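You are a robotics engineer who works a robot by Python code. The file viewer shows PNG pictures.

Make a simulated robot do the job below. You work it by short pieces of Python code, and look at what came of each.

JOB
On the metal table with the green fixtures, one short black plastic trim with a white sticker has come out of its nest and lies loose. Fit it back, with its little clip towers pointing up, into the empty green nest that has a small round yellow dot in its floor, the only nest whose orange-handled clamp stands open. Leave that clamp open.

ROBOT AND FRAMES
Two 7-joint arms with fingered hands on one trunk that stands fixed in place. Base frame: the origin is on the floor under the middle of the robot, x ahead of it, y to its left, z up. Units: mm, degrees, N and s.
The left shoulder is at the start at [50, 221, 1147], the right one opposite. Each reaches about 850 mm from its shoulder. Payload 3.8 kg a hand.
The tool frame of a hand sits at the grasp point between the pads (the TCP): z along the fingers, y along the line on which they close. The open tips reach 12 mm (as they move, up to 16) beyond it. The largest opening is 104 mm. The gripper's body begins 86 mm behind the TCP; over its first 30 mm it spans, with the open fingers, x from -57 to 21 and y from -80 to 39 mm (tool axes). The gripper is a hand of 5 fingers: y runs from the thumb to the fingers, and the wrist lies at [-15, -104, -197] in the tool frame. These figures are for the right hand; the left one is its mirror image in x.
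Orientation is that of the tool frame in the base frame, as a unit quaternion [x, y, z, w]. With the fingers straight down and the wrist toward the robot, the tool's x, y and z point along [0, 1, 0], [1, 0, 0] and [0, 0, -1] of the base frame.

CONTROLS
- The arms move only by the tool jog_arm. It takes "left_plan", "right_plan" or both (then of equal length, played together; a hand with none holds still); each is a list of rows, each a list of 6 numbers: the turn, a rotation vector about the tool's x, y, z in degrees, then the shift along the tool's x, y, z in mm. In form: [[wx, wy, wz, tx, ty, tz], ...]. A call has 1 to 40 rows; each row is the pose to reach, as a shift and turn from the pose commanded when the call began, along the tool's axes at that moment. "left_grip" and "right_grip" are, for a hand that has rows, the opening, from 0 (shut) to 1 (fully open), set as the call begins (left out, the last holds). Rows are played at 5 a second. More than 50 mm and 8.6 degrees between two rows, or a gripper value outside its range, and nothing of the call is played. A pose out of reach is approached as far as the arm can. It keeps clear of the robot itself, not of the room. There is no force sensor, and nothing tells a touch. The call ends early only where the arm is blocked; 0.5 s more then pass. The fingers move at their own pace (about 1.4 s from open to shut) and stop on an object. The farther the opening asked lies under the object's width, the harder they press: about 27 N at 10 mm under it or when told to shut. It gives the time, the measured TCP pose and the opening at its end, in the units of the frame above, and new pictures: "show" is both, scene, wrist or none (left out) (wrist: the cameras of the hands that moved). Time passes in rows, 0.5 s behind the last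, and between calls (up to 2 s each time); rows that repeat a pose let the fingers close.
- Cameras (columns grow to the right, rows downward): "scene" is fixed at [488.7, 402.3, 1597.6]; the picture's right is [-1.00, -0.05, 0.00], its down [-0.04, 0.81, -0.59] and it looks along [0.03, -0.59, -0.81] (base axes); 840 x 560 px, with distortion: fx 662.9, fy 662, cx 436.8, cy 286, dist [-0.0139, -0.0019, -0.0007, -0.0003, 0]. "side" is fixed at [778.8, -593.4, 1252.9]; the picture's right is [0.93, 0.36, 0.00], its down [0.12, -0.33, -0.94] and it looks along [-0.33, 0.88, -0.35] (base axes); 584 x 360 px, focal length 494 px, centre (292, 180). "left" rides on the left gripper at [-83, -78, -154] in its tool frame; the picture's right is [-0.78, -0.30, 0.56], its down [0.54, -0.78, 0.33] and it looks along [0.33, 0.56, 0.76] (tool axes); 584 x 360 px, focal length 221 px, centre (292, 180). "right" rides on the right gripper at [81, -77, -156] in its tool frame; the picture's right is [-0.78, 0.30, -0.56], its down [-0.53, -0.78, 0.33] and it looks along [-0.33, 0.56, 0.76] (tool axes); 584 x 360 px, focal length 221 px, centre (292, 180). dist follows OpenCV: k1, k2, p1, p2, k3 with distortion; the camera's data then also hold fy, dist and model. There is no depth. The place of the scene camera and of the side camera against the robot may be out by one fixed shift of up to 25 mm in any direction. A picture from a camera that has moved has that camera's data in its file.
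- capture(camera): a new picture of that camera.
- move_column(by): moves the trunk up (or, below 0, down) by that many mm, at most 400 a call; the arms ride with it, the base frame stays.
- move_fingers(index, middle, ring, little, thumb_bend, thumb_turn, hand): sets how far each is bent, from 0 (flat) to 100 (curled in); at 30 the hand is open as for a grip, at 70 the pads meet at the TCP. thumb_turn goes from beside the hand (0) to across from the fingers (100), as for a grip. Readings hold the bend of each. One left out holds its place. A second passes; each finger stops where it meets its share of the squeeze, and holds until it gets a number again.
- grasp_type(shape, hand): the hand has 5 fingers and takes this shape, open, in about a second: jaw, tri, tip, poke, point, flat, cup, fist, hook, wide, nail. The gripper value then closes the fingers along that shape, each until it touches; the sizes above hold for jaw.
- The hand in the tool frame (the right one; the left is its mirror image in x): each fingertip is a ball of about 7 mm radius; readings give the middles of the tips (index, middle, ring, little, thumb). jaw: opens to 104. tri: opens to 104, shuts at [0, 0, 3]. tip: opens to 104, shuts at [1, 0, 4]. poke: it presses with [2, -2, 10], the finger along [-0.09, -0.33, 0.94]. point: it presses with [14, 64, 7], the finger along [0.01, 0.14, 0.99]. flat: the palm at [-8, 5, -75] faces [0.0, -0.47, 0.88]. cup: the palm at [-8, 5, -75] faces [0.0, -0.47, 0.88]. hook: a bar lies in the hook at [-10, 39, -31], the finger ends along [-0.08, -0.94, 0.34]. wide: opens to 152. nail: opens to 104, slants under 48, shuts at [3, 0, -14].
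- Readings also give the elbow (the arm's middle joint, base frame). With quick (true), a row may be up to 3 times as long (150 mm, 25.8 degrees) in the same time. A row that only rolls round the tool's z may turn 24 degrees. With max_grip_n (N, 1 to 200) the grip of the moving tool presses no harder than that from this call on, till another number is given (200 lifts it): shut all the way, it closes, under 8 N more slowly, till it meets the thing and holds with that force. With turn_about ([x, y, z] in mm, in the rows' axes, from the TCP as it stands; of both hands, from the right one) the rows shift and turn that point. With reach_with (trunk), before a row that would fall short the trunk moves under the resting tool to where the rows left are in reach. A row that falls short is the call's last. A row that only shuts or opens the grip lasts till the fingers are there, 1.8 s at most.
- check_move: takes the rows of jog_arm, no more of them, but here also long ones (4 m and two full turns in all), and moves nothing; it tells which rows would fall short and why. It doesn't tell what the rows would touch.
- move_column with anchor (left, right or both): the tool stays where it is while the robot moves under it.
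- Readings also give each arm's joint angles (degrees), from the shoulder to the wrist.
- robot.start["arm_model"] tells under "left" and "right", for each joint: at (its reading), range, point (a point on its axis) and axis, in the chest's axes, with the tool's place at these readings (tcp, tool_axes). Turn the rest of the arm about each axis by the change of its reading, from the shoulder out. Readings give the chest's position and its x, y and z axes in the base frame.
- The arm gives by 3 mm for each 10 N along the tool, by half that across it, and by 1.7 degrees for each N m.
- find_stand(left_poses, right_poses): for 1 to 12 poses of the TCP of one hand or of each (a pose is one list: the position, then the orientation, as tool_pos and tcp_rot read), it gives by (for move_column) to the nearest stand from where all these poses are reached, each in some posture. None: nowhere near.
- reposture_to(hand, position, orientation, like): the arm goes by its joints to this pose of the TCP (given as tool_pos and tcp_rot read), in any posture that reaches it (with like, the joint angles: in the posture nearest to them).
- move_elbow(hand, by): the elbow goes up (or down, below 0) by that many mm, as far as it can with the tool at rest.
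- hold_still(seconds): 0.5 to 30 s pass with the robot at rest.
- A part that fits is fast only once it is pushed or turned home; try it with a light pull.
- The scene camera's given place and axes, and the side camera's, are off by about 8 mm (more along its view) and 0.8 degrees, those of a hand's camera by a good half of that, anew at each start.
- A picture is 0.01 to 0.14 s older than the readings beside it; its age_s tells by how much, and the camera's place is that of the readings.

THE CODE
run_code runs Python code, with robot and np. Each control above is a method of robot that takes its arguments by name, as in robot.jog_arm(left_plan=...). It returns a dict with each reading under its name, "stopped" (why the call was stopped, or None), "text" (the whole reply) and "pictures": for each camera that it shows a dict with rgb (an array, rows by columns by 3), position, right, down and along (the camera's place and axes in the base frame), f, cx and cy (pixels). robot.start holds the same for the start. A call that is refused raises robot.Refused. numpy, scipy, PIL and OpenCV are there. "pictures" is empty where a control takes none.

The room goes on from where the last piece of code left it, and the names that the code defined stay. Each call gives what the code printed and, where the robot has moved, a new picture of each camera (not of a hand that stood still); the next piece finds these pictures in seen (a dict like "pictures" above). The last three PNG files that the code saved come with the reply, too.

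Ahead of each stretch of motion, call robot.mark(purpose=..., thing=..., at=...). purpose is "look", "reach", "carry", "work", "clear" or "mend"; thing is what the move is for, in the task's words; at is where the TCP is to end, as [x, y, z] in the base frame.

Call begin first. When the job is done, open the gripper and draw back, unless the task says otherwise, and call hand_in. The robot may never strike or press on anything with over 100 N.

Request:
begin()

```text
The code runs in /workdir/runs/start0.
time: 0.0
left_tool_pos: [511.3, 232.5, 1066.2]
left_tcp_rot: [0.707, 0.707, 0.001, 0.0]
left_opening: 104.1
left_shape: jaw
left_bend: [30.0, 30.0, 30.0, 30.0, 30.0, 97.0]
left_fingertips: [[-5.9, 58.2, 3.5], [10.7, 59.3, 4.3], [28.2, 59.9, -0.1], [43.7, 57.1, -19.0], [0.0, -59.6, 1.4]]
left_joint angles: [55.8, 33.3, -13.6, 117.1, 38.8, -115.0, 27.9]
left_elbow: [251.0, 376.8, 1000.5]
right_tool_pos: [516.0, -221.9, 1153.6]
right_tcp_rot: [0.707, 0.707, 0.0, 0.0]
right_opening: 103.8
right_shape: jaw
right_bend: [30.0, 30.0, 30.0, 30.0, 30.0, 97.0]
right_fingertips: [[6.0, 58.0, 3.2], [-11.6, 59.3, 4.2], [-27.8, 58.9, -0.4], [-44.4, 56.9, -19.1], [0.0, -58.2, 2.3]]
right_joint angles: [90.7, 51.1, -44.9, 107.8, -113.1, 104.5, -137.0]
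right_elbow: [249.8, -433.6, 1143.3]
trunk travel left (down, up): [-225.0, 231.0]
chest position: [11.3, 0.0, 1152.8]
chest axes: [[0.99, -0.0002, -0.1411], [0.0002, 1.0, 0.0], [0.1411, 0.0, 0.99]]
at 0 s; pictures: scene, right, left, side
```

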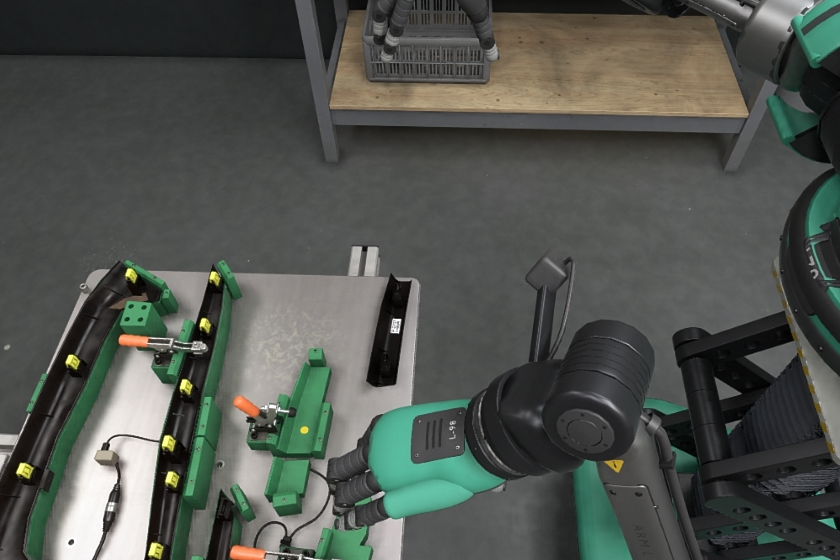

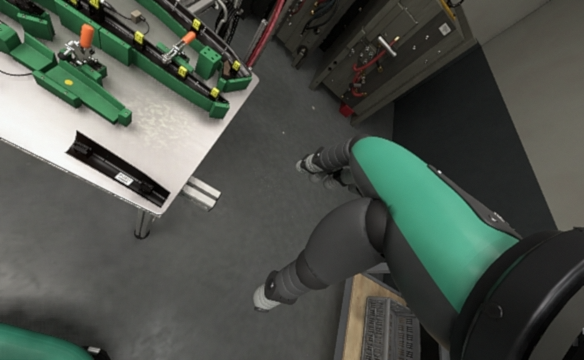

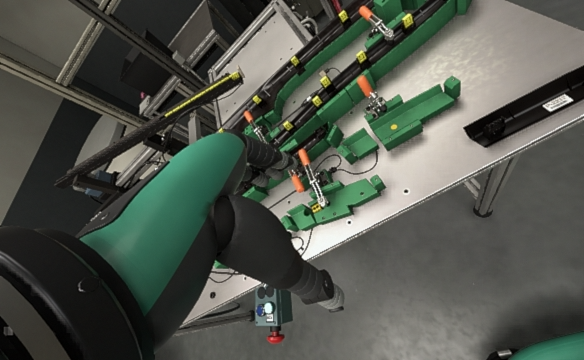

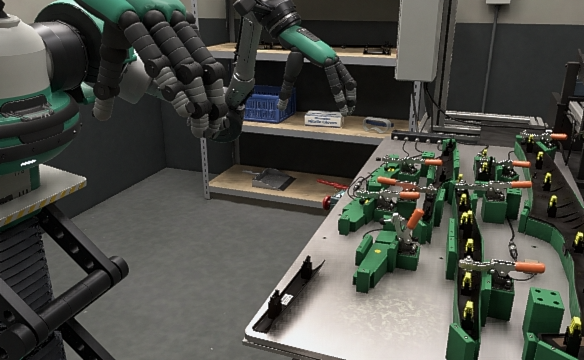

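```python
import numpy as np, cv2, json
from PIL import Image
S=robot.start
print(S.keys())
for k,p in S['pictures'].items():
    print(k,{a:(b if a!='rgb' else b.shape) for a,b in p.items()})
print(S['arm_model'])
P0=S['pictures']
def crop(p,box,s,name):
    im=Image.fromarray(p['rgb'] if isinstance(p,dict) else p).crop(box)
    im=im.resize((im.width*s,im.height*s),Image.BICUBIC); im.save(name)
crop(P0['scene'],(200,250,440,560),4,'a.png')
crop(P0['side'],(230,160,460,360),5,'b.png')
crop(P0['left'],(320,30,584,220),5,'c.png')
```

```text
dict_keys(['stopped', 'text', 'time', 'left_tool_pos', 'left_tcp_rot', 'left_opening', 'left_shape', 'left_bend', 'left_fingertips', 'left_joint angles', 'left_elbow', 'right_tool_pos', 'right_tcp_rot', 'right_opening', 'right_shape', 'right_bend', 'right_fingertips', 'right_joint angles', 'right_elbow', 'trunk travel left (down, up)', 'chest position', 'chest axes', 'pictures', 'arm_model'])
scene {'position': array([ 488.7,  402.3, 1597.6]), 'right': array([-0.9986, -0.0534,  0.    ]), 'down': array([-0.0431,  0.8054, -0.5912]), 'along': array([ 0.0316, -0.5903, -0.8066]), 'f': 662.9, 'cx': 436.8, 'cy': 286.0, 'fy': 662.0, 'dist': array([-0.0139, -0.0019, -0.0007, -0.0003,  0.    ]), 'model': 'radial', 'age_s': 0.045, 'rgb': (560, 840, 3)}
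right {'position': array([ 437.9, -140.3, 1309.1]), 'right': array([ 0.296 , -0.7771,  0.5554]), 'down': array([-0.7773, -0.534 , -0.3328]), 'along': array([ 0.5552, -0.3332, -0.7621]), 'f': 221.2, 'cx': 292.0, 'cy': 180.0, 'age_s': 0.042, 'rgb': (360, 584, 3)}
left {'position': array([ 431.2,  150.6, 1219.8]), 'right': array([-0.297 , -0.7758, -0.5568]), 'down': array([-0.7762,  0.5358, -0.3325]), 'along': array([ 0.5562,  0.3335, -0.7612]), 'f': 221.2, 'cx': 292.0, 'cy': 180.0, 'age_s': 0.041, 'rgb': (360, 584, 3)}
side {'position': array([ 778.8, -593.4, 1252.9]), 'right': array([0.9341, 0.357 , 0.    ]), 'down': array([ 0.1243, -0.3251, -0.9375]), 'along': array([-0.3347,  0.8757, -0.348 ]), 'f': 494.5, 'cx': 292.0, 'cy': 180.0, 'age_s': 0.08, 'rgb': (360, 584, 3)}
{'left': {'at': [55.81, 33.31, -13.59, 117.09, 38.82, -114.96, 27.94], 'range': [[-66.0, 170.0], [-23.0, 147.0], [-147.0, 147.0], [2.0, 144.0], [-164.0, 164.0], [-115.0, 115.0], [-172.0, 172.0]], 'point': [[39.7, 152.1, 0.2], [39.7, 221.1, 0.2], [100.2, 269.2, -40.9], [260.9, 375.7, -115.2], [315.8, 342.9, -26.9], [375.2, 248.1, 166.1], [414.2, 248.1, 127.2]], 'axis': [[0.0, -1.0, 0.0], [0.5617, 0.0, 0.8273], [-0.6914, -0.5491, 0.4694], [0.3096, -0.8123, -0.4942], [-0.2662, 0.4249, -0.8652], [-0.3309, -0.8833, -0.332], [-0.7085, 0.0002, 0.7058]], 'slides': [False, False, False, False, False, False, False], 'tcp': [506.4, 233.1, -14.5], 'tool_axes': [[0.0003, 1.0, 0.0], [0.99, -0.0003, 0.1411], [0.1411, 0.0, -0.99]]}, 'right': {'at': [90.74, 51.09, -44.89, 107.76, -113.13, 104.53, -137.03], 'range': [[-66.0, 170.0], [-23.0, 147.0], [-147.0, 147.0], [2.0, 144.0], [-164.0, 164.0], [-115.0, 115.0], [-172.0, 172.0]], 'point': [[39.7, -152.1, 0.2], [39.7, -221.1, 0.2], [94.7, -289.3, 1.0], [239.0, -435.2, 23.8],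 [295.4, -383.9, 101.8], [367.3, -236.8, 253.2], [406.3, -236.8, 214.4]], 'axis': [[0.0, -1.0, 0.0], [0.0132, 0.0, -0.9999], [0.6281, -0.7781, 0.0083], [-0.5605, -0.445, 0.6984], [0.3224, 0.6596, 0.679], [-0.4813, 0.7318, -0.4824], [0.7081, 0.0002, -0.7061]], 'slides': [False, False, False, False, False, False, False], 'tcp': [498.5, -221.7, 72.6], 'tool_axes': [[-0.0001, 1.0, 0.0003], [0.9901, 0.0, 0.1406], [0.1406, 0.0003, -0.9901]]}}
at 0 s; pictures: a.png, b.png, c.png
```

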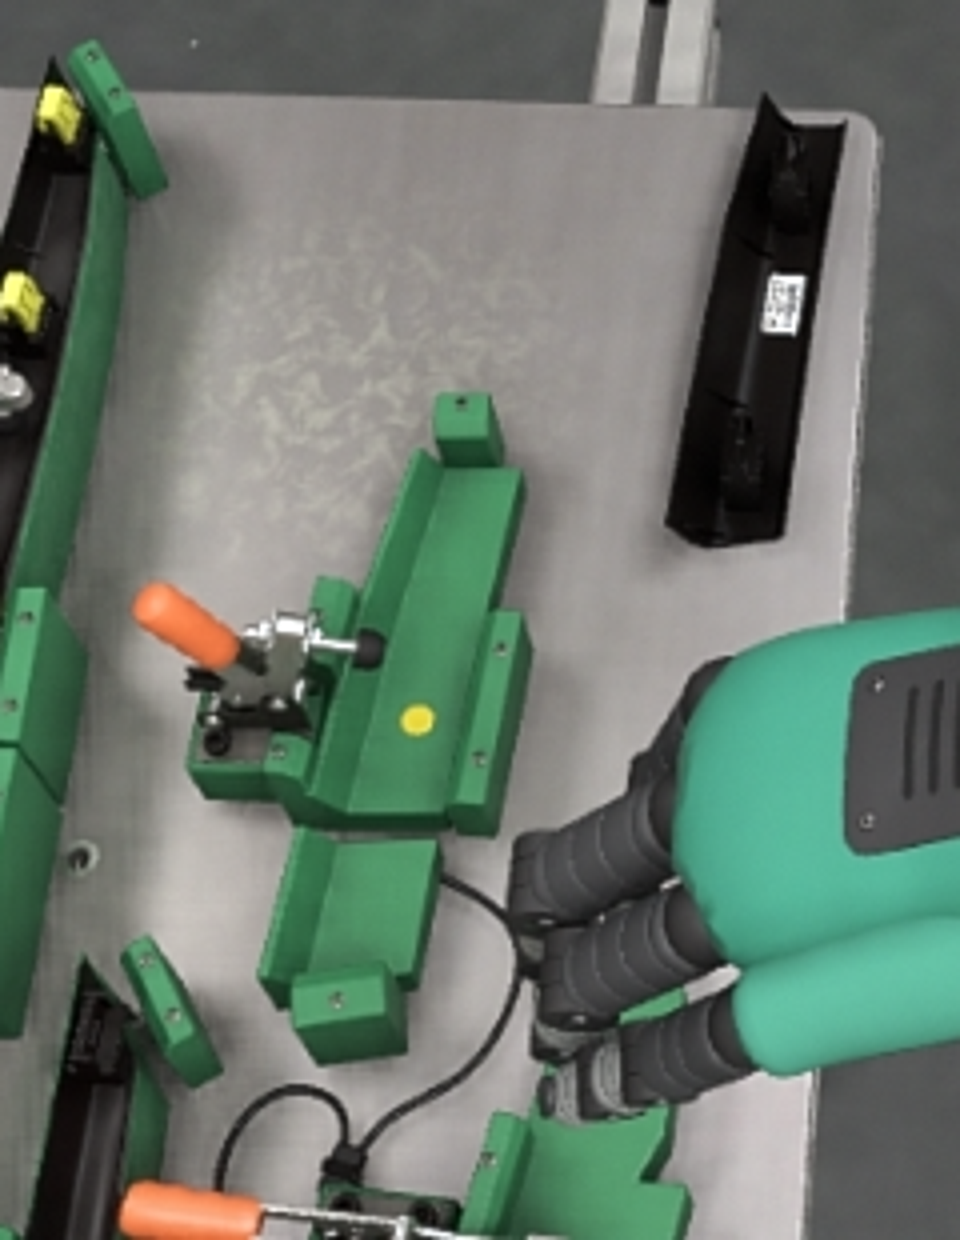

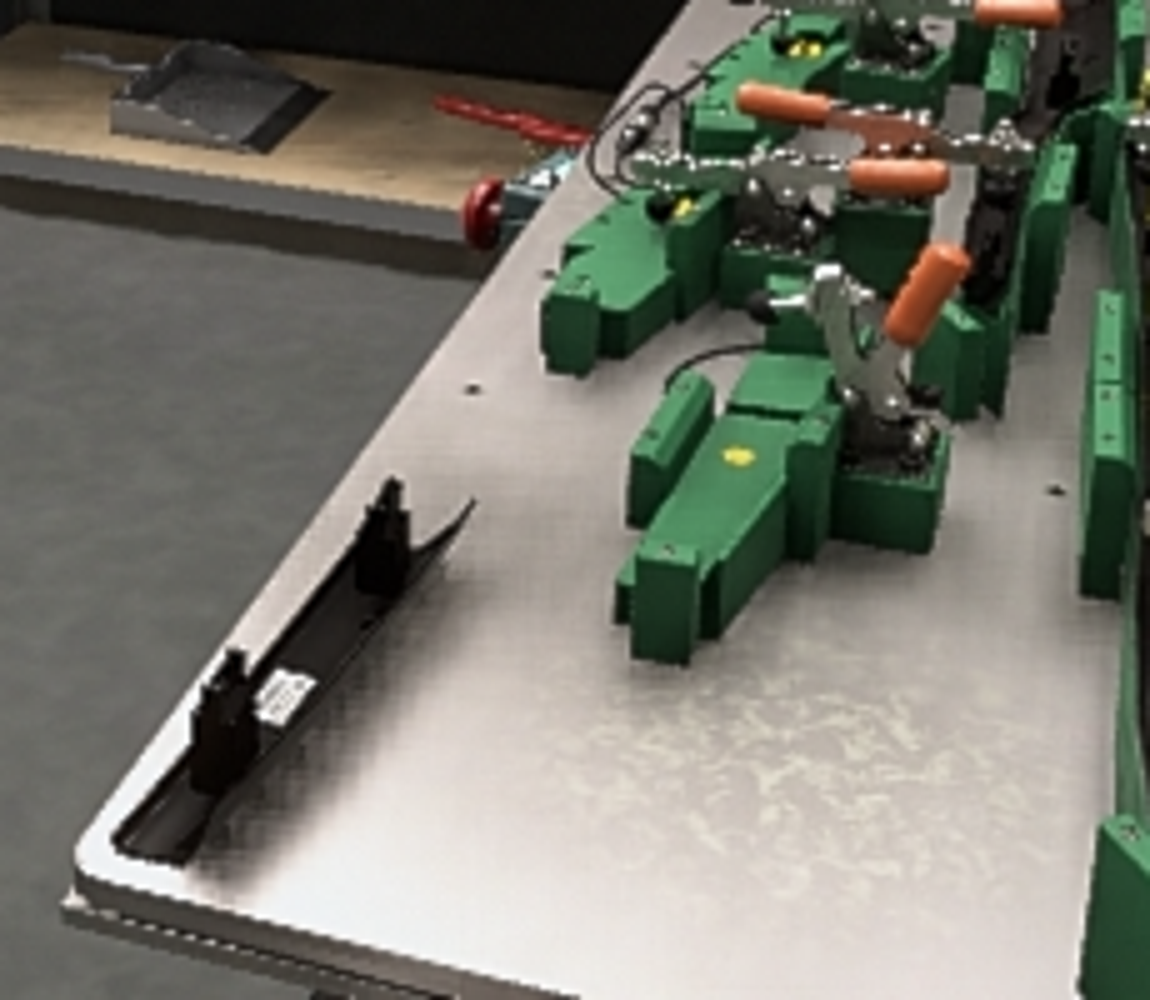

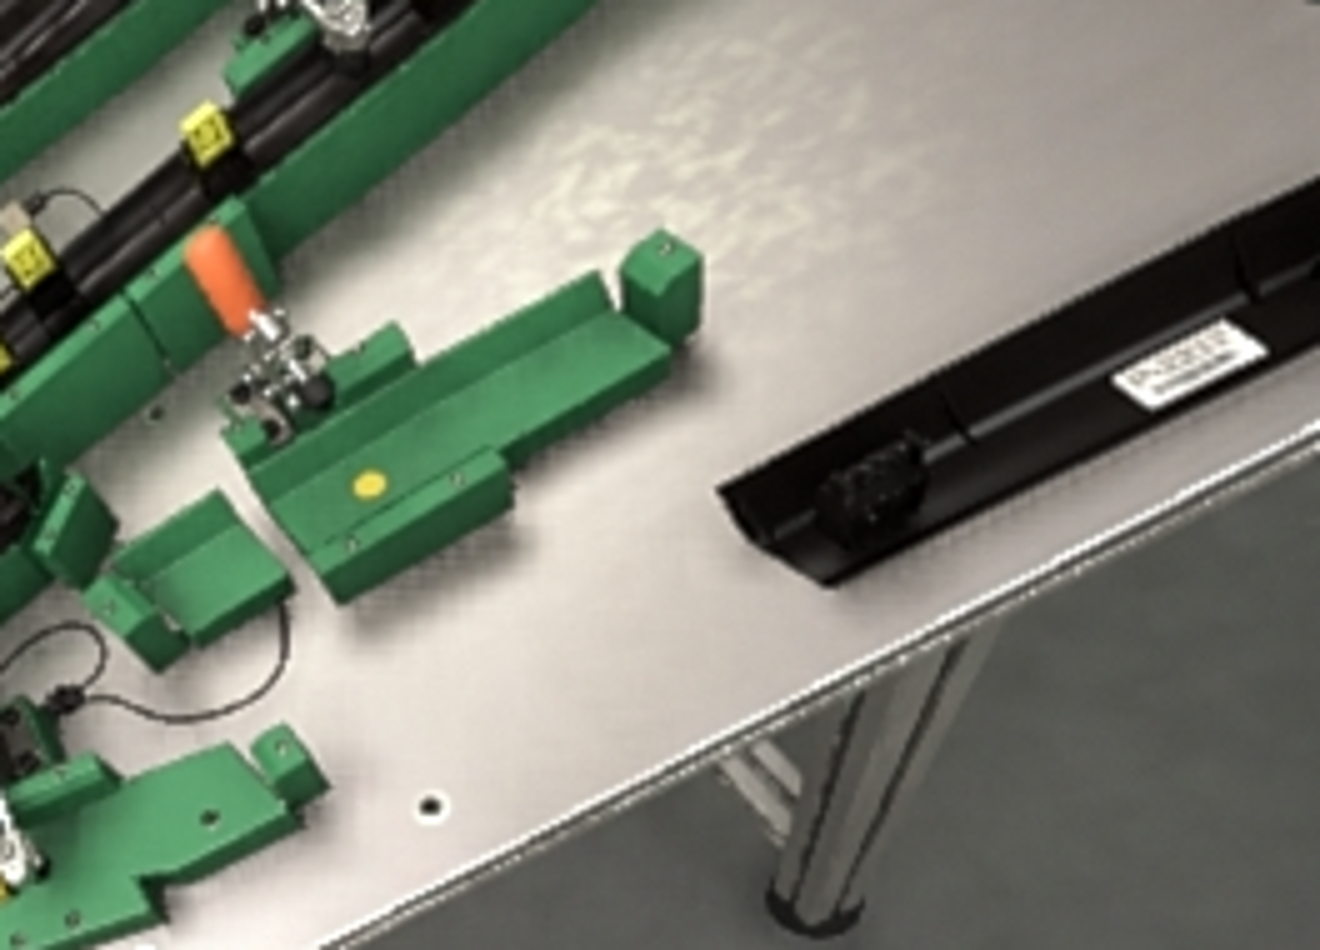

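```python
def avg(cam,n=8):
    L=[robot.capture(camera=cam)['pictures'][cam] for i in range(n)]
    p=dict(L[-1]); p['rgb']=np.mean([l['rgb'].astype(float) for l in L],0)
    return p
A0={c:avg(c) for c in ['scene','side','left','right']}
print(robot.capture(camera='scene')['time'] if 'time' in robot.capture(camera='scene') else None)
from PIL import ImageDraw
def show(p,box,s,name,g=1.0,grid=10,pts=None):
    a=np.asarray(p['rgb'],float)/255
    a=(np.clip(a,0,1)**g*255).astype(np.uint8)
    im=Image.fromarray(a).crop(box)
    im=im.resize((im.width*s,im.height*s),Image.BICUBIC)
    d=ImageDraw.Draw(im)
    if grid:
        for x in range((box[0]//grid+1)*grid,box[2],grid):
            X=(x-box[0]+.5)*s; d.line([X,0,X,8],fill=(255,0,0)); d.text((X+2,8),str(x),fill=(255,0,0))
        for y in range((box[1]//grid+1)*grid,box[3],grid):
            Y=(y-box[1]+.5)*s; d.line([0,Y,8,Y],fill=(255,0,0)); d.text((10,Y-5),str(y),fill=(255,0,0))
    if pts is not None:
        for q in pts:
            X=(q[0]-box[0]+.5)*s;Y=(q[1]-box[1]+.5)*s
            d.ellipse([X-2,Y-2,X+2,Y+2],fill=(255,0,255))
    im.save(name)
show(A0['scene'],(350,260,430,400),9,'a.png',0.45)
show(A0['side'],(240,245,340,345),11,'b.png',0.45)
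show(A0['right'],(55,120,185,220),10,'c.png',0.45)
```

```text
None
at 0 s; pictures: a.png, b.png, c.png
```

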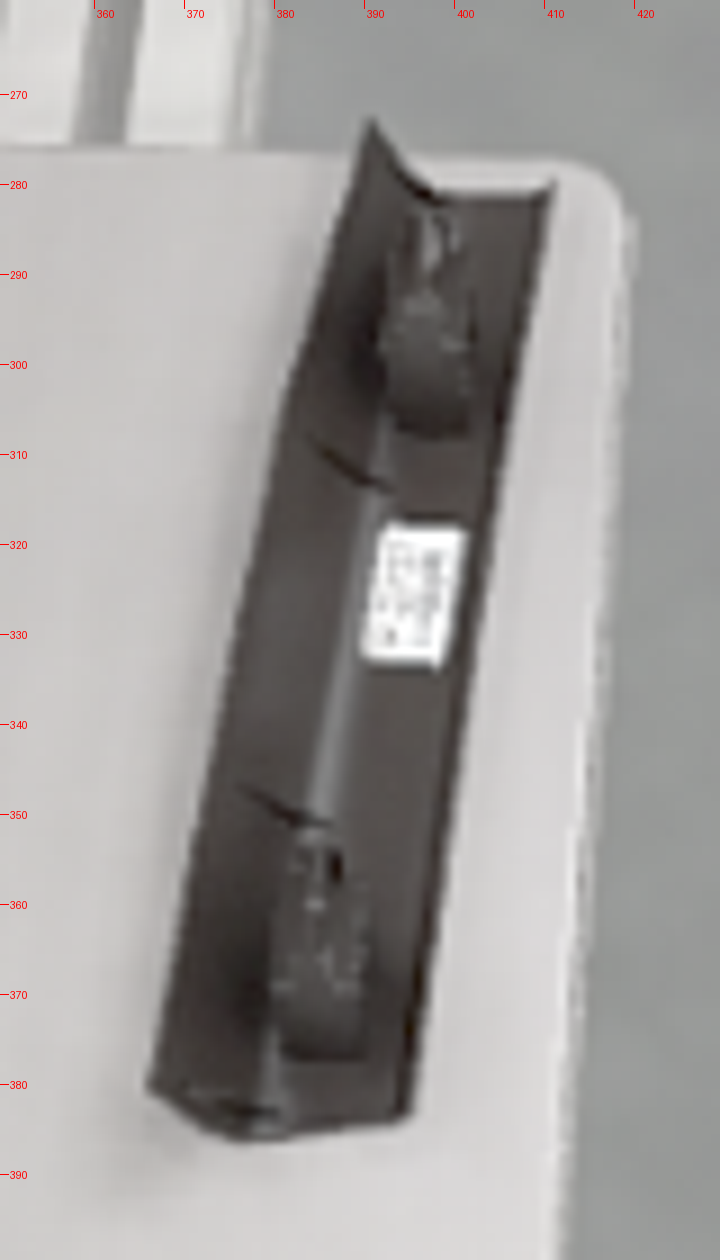

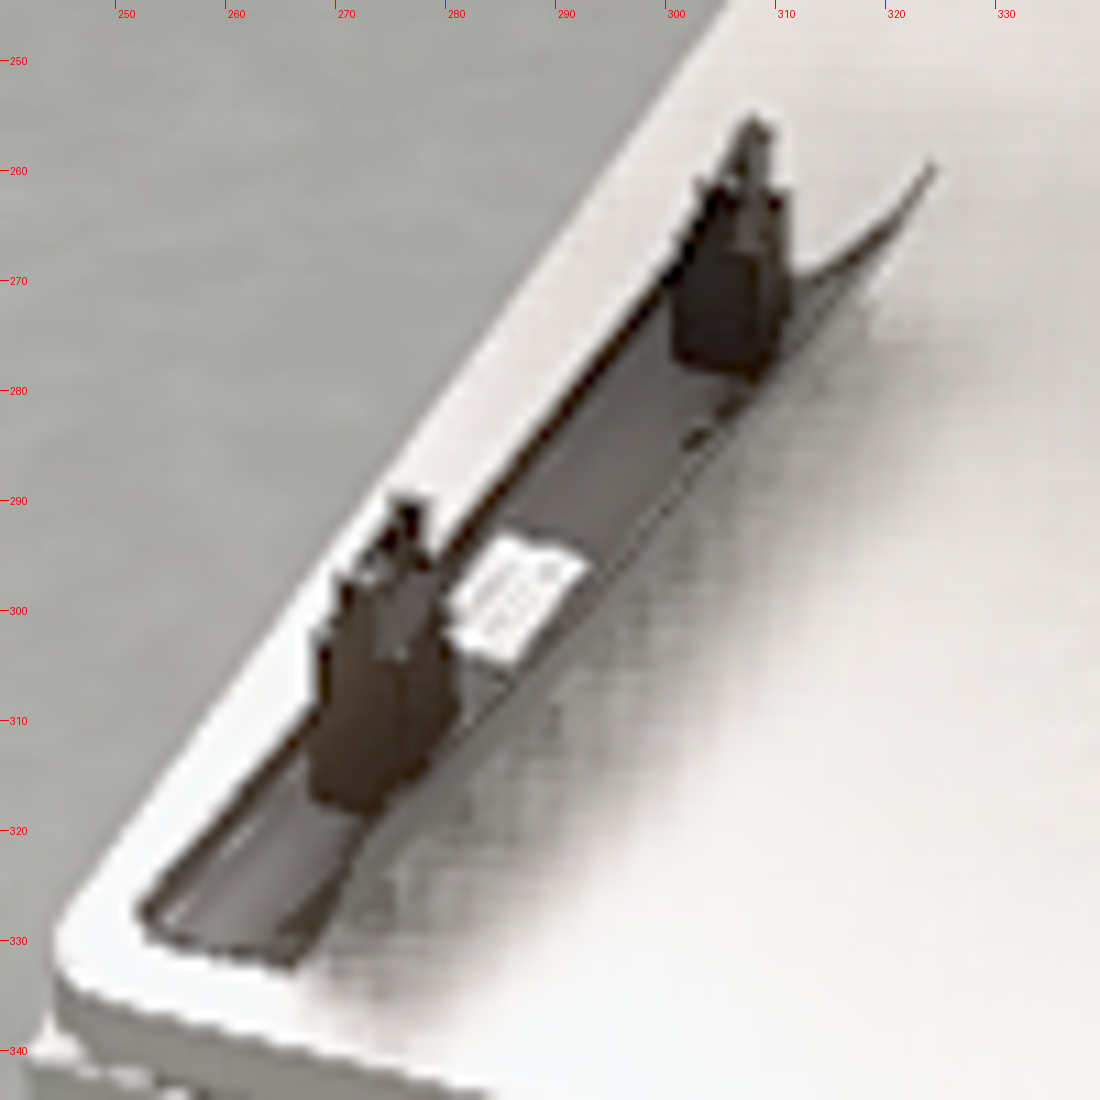

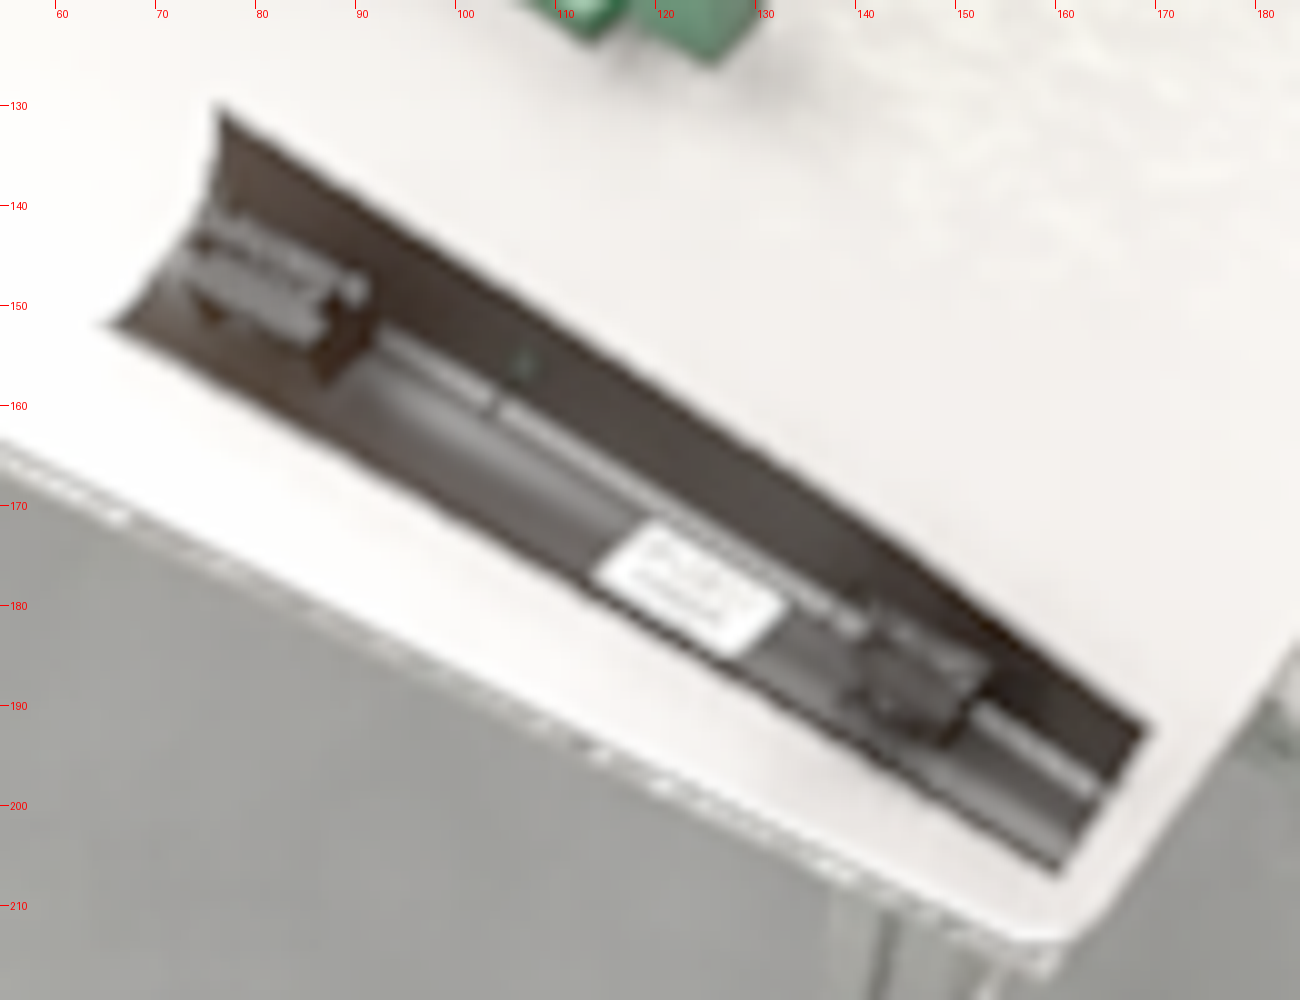

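```python
show(A0['scene'],(235,335,345,525),7,'a.png',0.8)
show(A0['side'],(345,200,435,300),12,'b.png',0.8)
show(A0['left'],(330,65,470,175),9,'c.png',0.8)
```

```text
at 0 s; pictures: a.png, b.png, c.png
```

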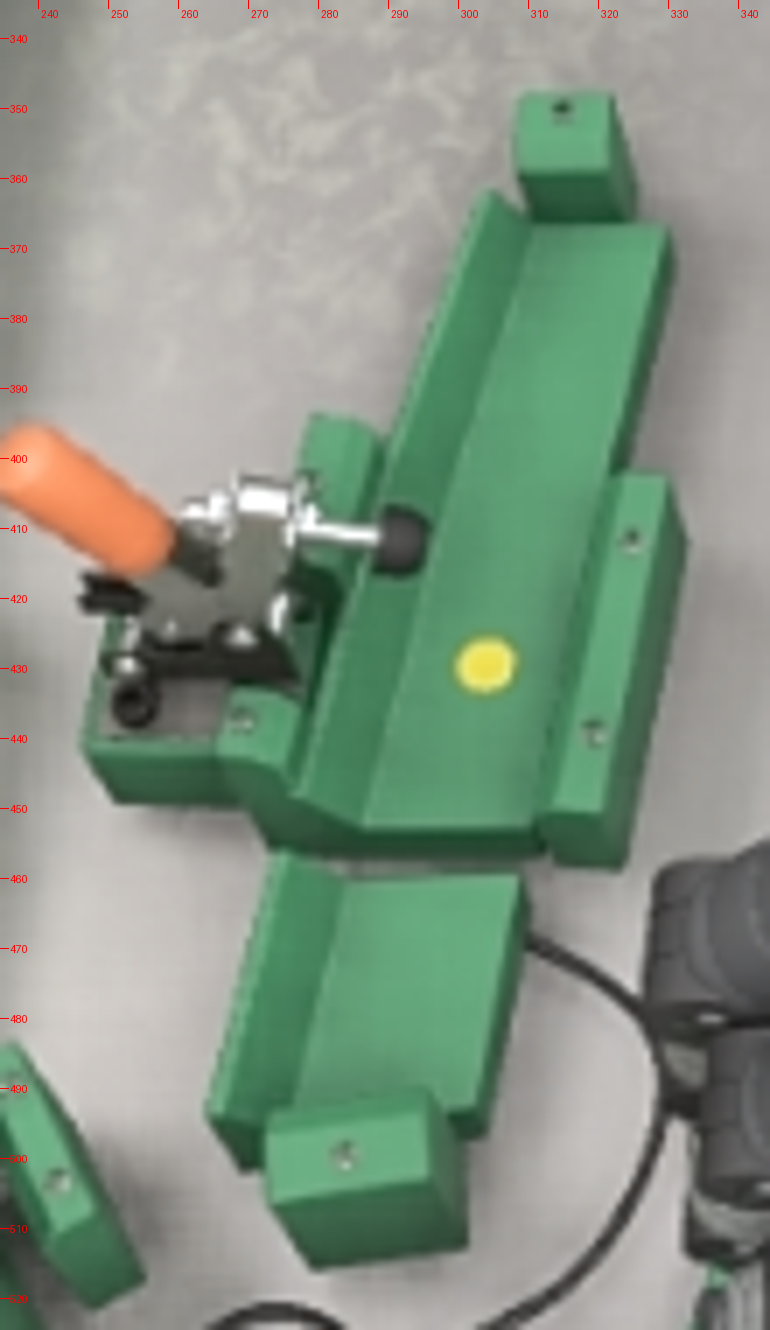

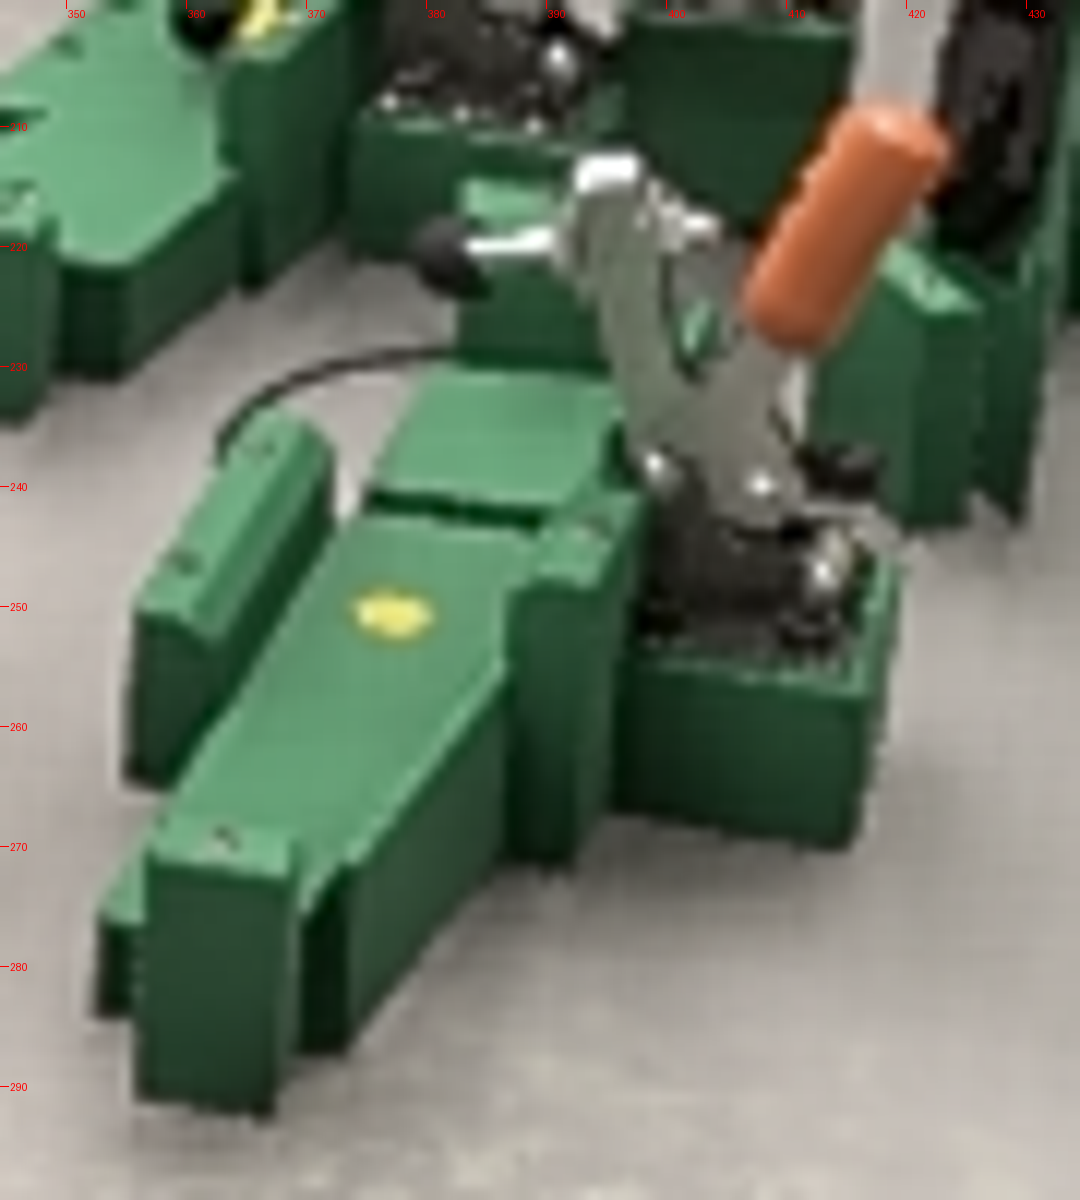

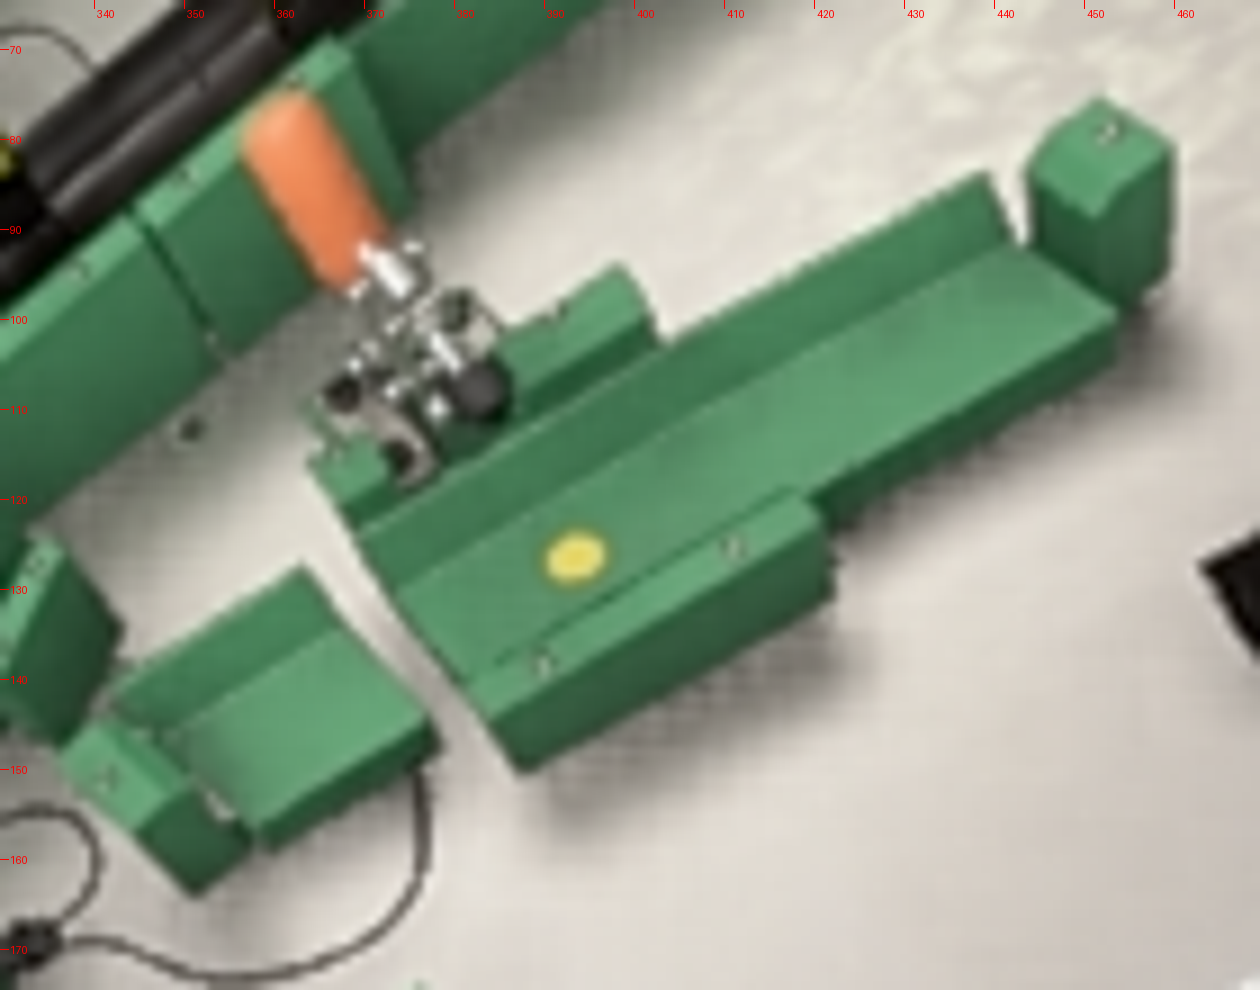

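```python
show(A0['right'],(0,15,145,135),9,'a.png',0.8)
show(A0['left'],(455,55,584,160),10,'b.png',0.45)
show(A0['scene'],(0,250,440,560),3,'c.png',0.7,grid=20)
```

```text
at 0 s; pictures: a.png, b.png, c.png
```

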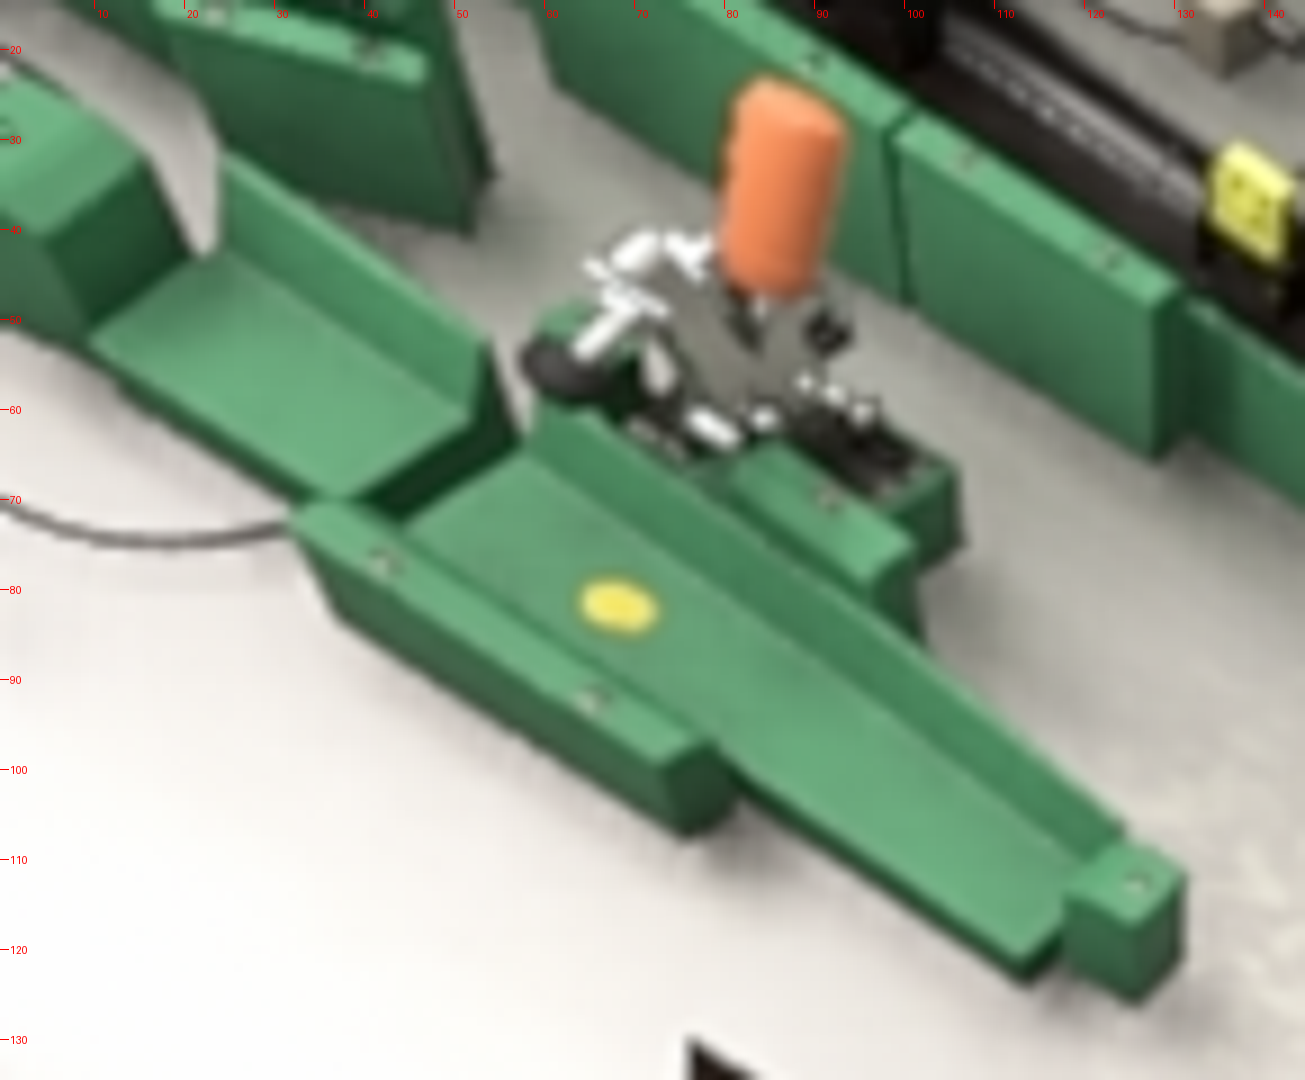

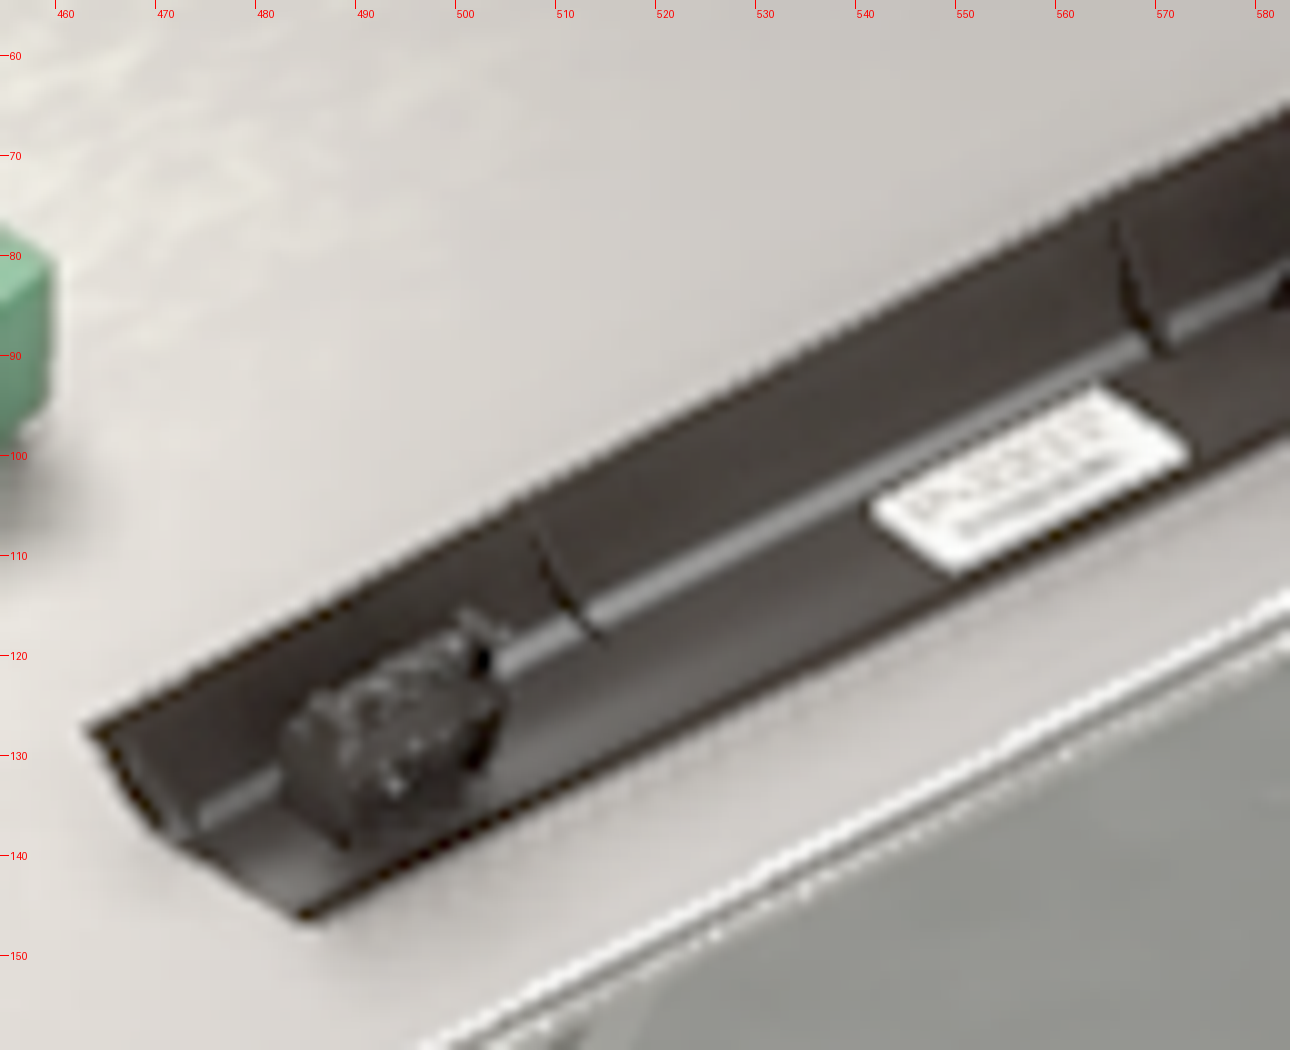

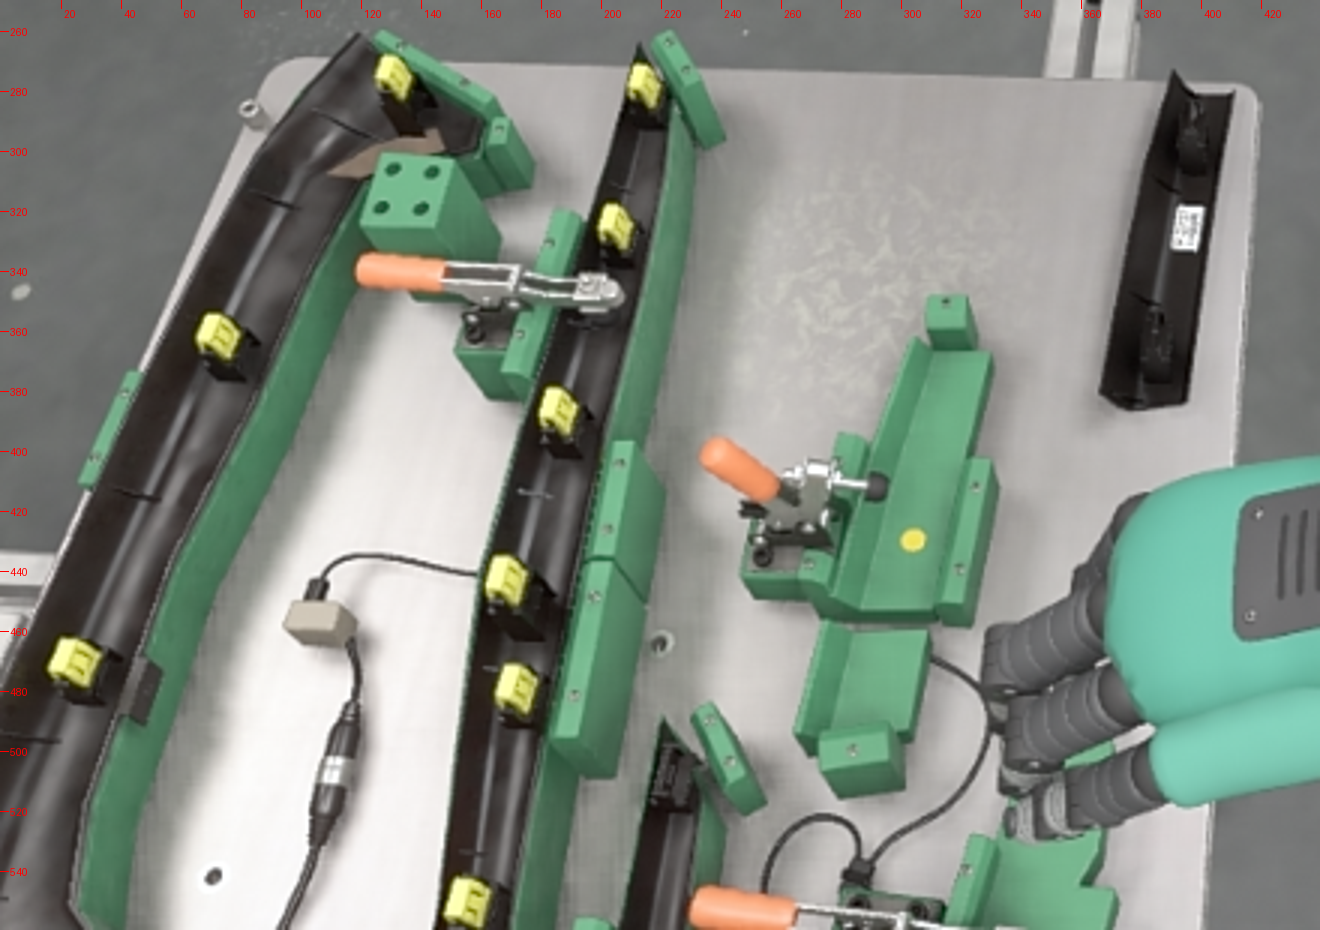

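```python
from scipy.spatial.transform import Rotation as Rot
from scipy.optimize import least_squares
obs={
'dot':dict(scene=(303.9,429.5),side=(377.25,250.75),left=(393.5,126.4),right=(68.3,81.8)),
'sA':dict(scene=(314.8,350.1),side=(363.2,269.3),left=(452.6,78.9),right=(126.1,112.6)),
's1':dict(scene=(324.8,411.5),side=(359.6,246.3),left=(411.2,125.2),right=(65.5,92.2)),
's2':dict(scene=(319.6,439.2),side=(366.1,236.7),left=(389.8,138.3),right=(42.3,76.9)),
'sB':dict(scene=(283.8,499.6),left=(341.5,150.9)),
'sc1':dict(scene=(269.1,437.2),left=(366.7,114.4)),
'sc2':dict(side=(393.8,243.3),left=(391.3,99.3),right=(91.5,69.7)),
'nfA':dict(scene=(329.9,367.1),side=(352.8,276),left=(453.6,99.6),right=(113.1,121.4)),
'nwA':dict(scene=(304.2,361.6),side=(373.5,271.3),left=(439.2,83.6)),
'nfG':dict(scene=(308.9,459.4),side=(375,239.9),left=(377.2,143.8)),
'nfB':dict(scene=(302.8,492.6),left=(358.1,156.3),right=(9.5,52.6)),
'nwG':dict(scene=(274.5,455.6),left=(363.1,127.4),right=(53.6,52.6)),
'nwB':dict(scene=(264.2,492.8),right=(24.4,31.2)),
'twA':dict(scene=(390.7,272.6),right=(170.1,192.3)),
'tlA':dict(scene=(410.9,279.5),side=(252,327.2),right=(160.5,207.3)),
'twB':dict(scene=(365.8,380.1),side=(324.6,259.2),right=(76.3,129.8),left=(462.9,127.6)),
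'tlB':dict(scene=(395.3,383.4),right=(64.8,152),left=(485,146.9)),
'kAw':dict(scene=(392.1,317.7),side=(286,305.1),right=(133.5,179.8),left=(564.5,93)),
'kAl':dict(scene=(401.3,318.2),right=(127.8,185.3),left=(573.5,100)),
'kBl':dict(scene=(398.7,333.5),side=(285,292.9),right=(113.6,176.8),left=(549.7,111.9)),
'kBw':dict(scene=(389.6,332.7),side=(293.1,295.9),right=(120,171.2),left=(541.4,105.4)),
'knob':dict(scene=(291.3,411.7),side=(381.8,220.8),left=(382.5,107.6),right=(62.5,55.5)),
}
def camR(p):
    M=np.array([p['right'],p['down'],p['along']],float).T
    u,s,vt=np.linalg.svd(M); return u@vt
def adj(p,d):
    q=dict(p); R=camR(p)@Rot.from_rotvec(np.radians(d[3:6])).as_matrix()
    q['position']=np.array(p['position'])+camR(p)@d[:3]; q['right'],q['down'],q['along']=R.T; return q
def proj(p,X):
    X=np.asarray(X,float); c=(X-p['position'])@np.array([p['right'],p['down'],p['along']]).T
    x=c[...,0]/c[...,2];y=c[...,1]/c[...,2]
    if 'dist' in p:
        k1,k2,p1,p2,k3=p['dist'];r=x*x+y*y;k=1+k1*r+k2*r*r+k3*r**3
        x,y=x*k+2*p1*x*y+p2*(r+2*x*x),y*k+p1*(r+2*y*y)+2*p2*x*y
    return np.stack([p['cx']-.5+p['f']*x,p['cy']-.5+p.get('fy',p['f'])*y],-1)
def ray(p,uv):
    x=(uv[0]-p['cx']+.5)/p['f'];y=(uv[1]-p['cy']+.5)/p.get('fy',p['f'])
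    if 'dist' in p:
        x,y=cv2.undistortPoints(np.array([[[x,y]]]),np.eye(3),np.array(p['dist']))[0,0]
    d=x*np.array(p['right'])+y*np.array(p['down'])+np.array(p['along']);return d/np.linalg.norm(d)
def tri(C,o):
    A=np.zeros((3,3));b=np.zeros(3)
    for c,uv in o.items():
        d=ray(C[c],uv);M=np.eye(3)-np.outer(d,d);A+=M;b+=M@C[c]['position']
    return np.linalg.solve(A,b)
def onz(p,uv,z):
    d=ray(p,uv);return p['position']+d*(z-p['position'][2])/d[2]
cams=['scene','side','left','right'];names=list(obs)
def unpack(v):
    C={c:adj(A0[c],v[6*i:6*i+6]) for i,c in enumerate(cams)}
    for c in cams[:2]: C[c]['position']=C[c]['position']+v[24:27]
    return C,v[27:].reshape(-1,3)
def res(v):
    C,X=unpack(v);r=[]
    for n,x in zip(names,X):
        for c,uv in obs[n].items(): r+=list((proj(C[c],x)-uv)/0.4)
    for i,c in enumerate(cams):
        k=1 if i<2 else .55
        r+=list(v[6*i:6*i+3]/(k*np.array([4,4,7])))+list(v[6*i+3:6*i+6]/(k*.5))
    r+=list(v[24:27]/12)
    return np.array(r)
v0=np.r_[np.zeros(27),np.array([tri(A0,obs[n]) for n in names]).ravel()]
sol=least_squares(res,v0,loss='soft_l1')
C0,X=unpack(sol.x);W=dict(zip(names,X))
np.set_printoptions(precision=2,suppress=True,linewidth=160)
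print(sol.x[:24].reshape(4,6),sol.x[24:27])
for n in names: print(n,W[n],{c:np.round(proj(C0[c],W[n])-uv,1).tolist() for c,uv in obs[n].items()})
cov=np.linalg.inv(sol.jac.T@sol.jac);print(np.sqrt(np.diag(cov))[27:33])
```

```text
[[ 0.13  0.38  5.36 -0.11  0.06  0.82]
 [ 0.14 -1.57  3.63  0.12  0.04  0.38]
 [-2.16  0.14  4.06 -0.17 -0.74  0.03]
 [ 1.47  2.16  0.74 -0.08  0.22 -0.31]] [-5.   11.55 -3.18]
dot [653.69 103.87 880.75] {'scene': [0.0, -0.1], 'side': [0.0, 0.1], 'left': [-0.1, 0.1], 'right': [-0.0, -0.0]}
sA [652.29   9.97 899.92] {'scene': [-0.1, 0.1], 'side': [-0.1, -0.1], 'left': [0.2, 0.1], 'right': [0.2, -0.2]}
s1 [629.78  86.52 893.25] {'scene': [0.4, 0.0], 'side': [0.2, -0.2], 'left': [-0.1, 0.1], 'right': [0.3, 0.0]}
s2 [631.51 120.11 892.98] {'scene': [-0.1, -0.0], 'side': [-0.3, 0.3], 'left': [-0.0, -0.2], 'right': [-0.2, -0.1]}
sB [657.35 191.87 901.4 ] {'scene': [0.0, 0.0], 'left': [0.0, -0.1]}
sc1 [683.61 126.72 909.16] {'scene': [-0.0, -0.0], 'left': [-0.0, 0.1]}
sc2 [680.64  85.3  907.88] {'side': [0.0, -0.1], 'left': [-0.1, 0.0], 'right': [0.0, 0.1]}
nfA [635.45  20.72 879.29] {'scene': [-0.2, -0.2], 'side': [-0.3, 0.2], 'left': [-0.0, 0.1], 'right': [-0.1, -0.3]}
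nwA [664.43  21.79 892.49] {'scene': [-0.0, -0.1], 'side': [-0.1, 0.0], 'left': [-0.1, 0.0]}
nfG [642.68 139.18 880.63] {'scene': [-0.1, -0.1], 'side': [-0.1, -0.0], 'left': [0.0, 0.2]}
nfB [643.78 176.18 879.55] {'scene': [-0.1, -0.2], 'left': [-0.5, 0.2], 'right': [-0.1, 0.3]}
nwG [678.14 141.48 893.08] {'scene': [0.1, 0.2], 'left': [0.4, -0.2], 'right': [0.0, -0.2]}
nwB [681.23 183.22 894.24] {'scene': [0.1, 0.0], 'right': [0.1, -0.1]}
twA [ 571.94 -121.02  886.28] {'scene': [0.0, 0.0], 'right': [0.0, -0.0]}
tlA [ 545.69 -122.39  870.29] {'scene': [0.0, 0.0], 'side': [0.1, -0.0], 'right': [0.0, 0.1]}
twB [587.93  40.97 886.36] {'scene': [0.4, 0.1], 'side': [0.0, 0.1], 'right': [-0.0, -0.0], 'left': [-0.1, -0.7]}
tlB [555.07  34.89 868.82] {'scene': [-0.3, 0.1], 'right': [-0.0, -0.2], 'left': [0.5, 0.1]}
kAw [566.65 -61.48 867.93] {'scene': [-0.2, -0.2], 'side': [0.1, -0.1], 'right': [0.0, 0.0], 'left': [0.1, 0.3]}
kAl [554.41 -60.4  867.69] {'scene': [-0.0, 0.4], 'right': [0.0, -0.1], 'left': [0.2, -0.1]}
kBl [555.43 -36.85 868.96] {'scene': [0.4, -0.1], 'side': [-0.0, 0.0], 'right': [0.0, 0.1], 'left': [-0.2, -0.2]}
kBw [567.78 -38.26 868.02] {'scene': [-0.0, -0.1], 'side': [-0.1, -0.1], 'right': [0.0, 0.7], 'left': [-0.3, -0.1]}
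knob [658.43 106.08 931.84] {'scene': [-0.0, -0.0], 'side': [0.7, -0.1], 'left': [0.1, -0.1], 'right': [-0.3, 0.5]}
[4.09 3.28 5.12 3.99 3.05 4.9 ]
at 0 s; pictures: none, as the robot has not moved
```

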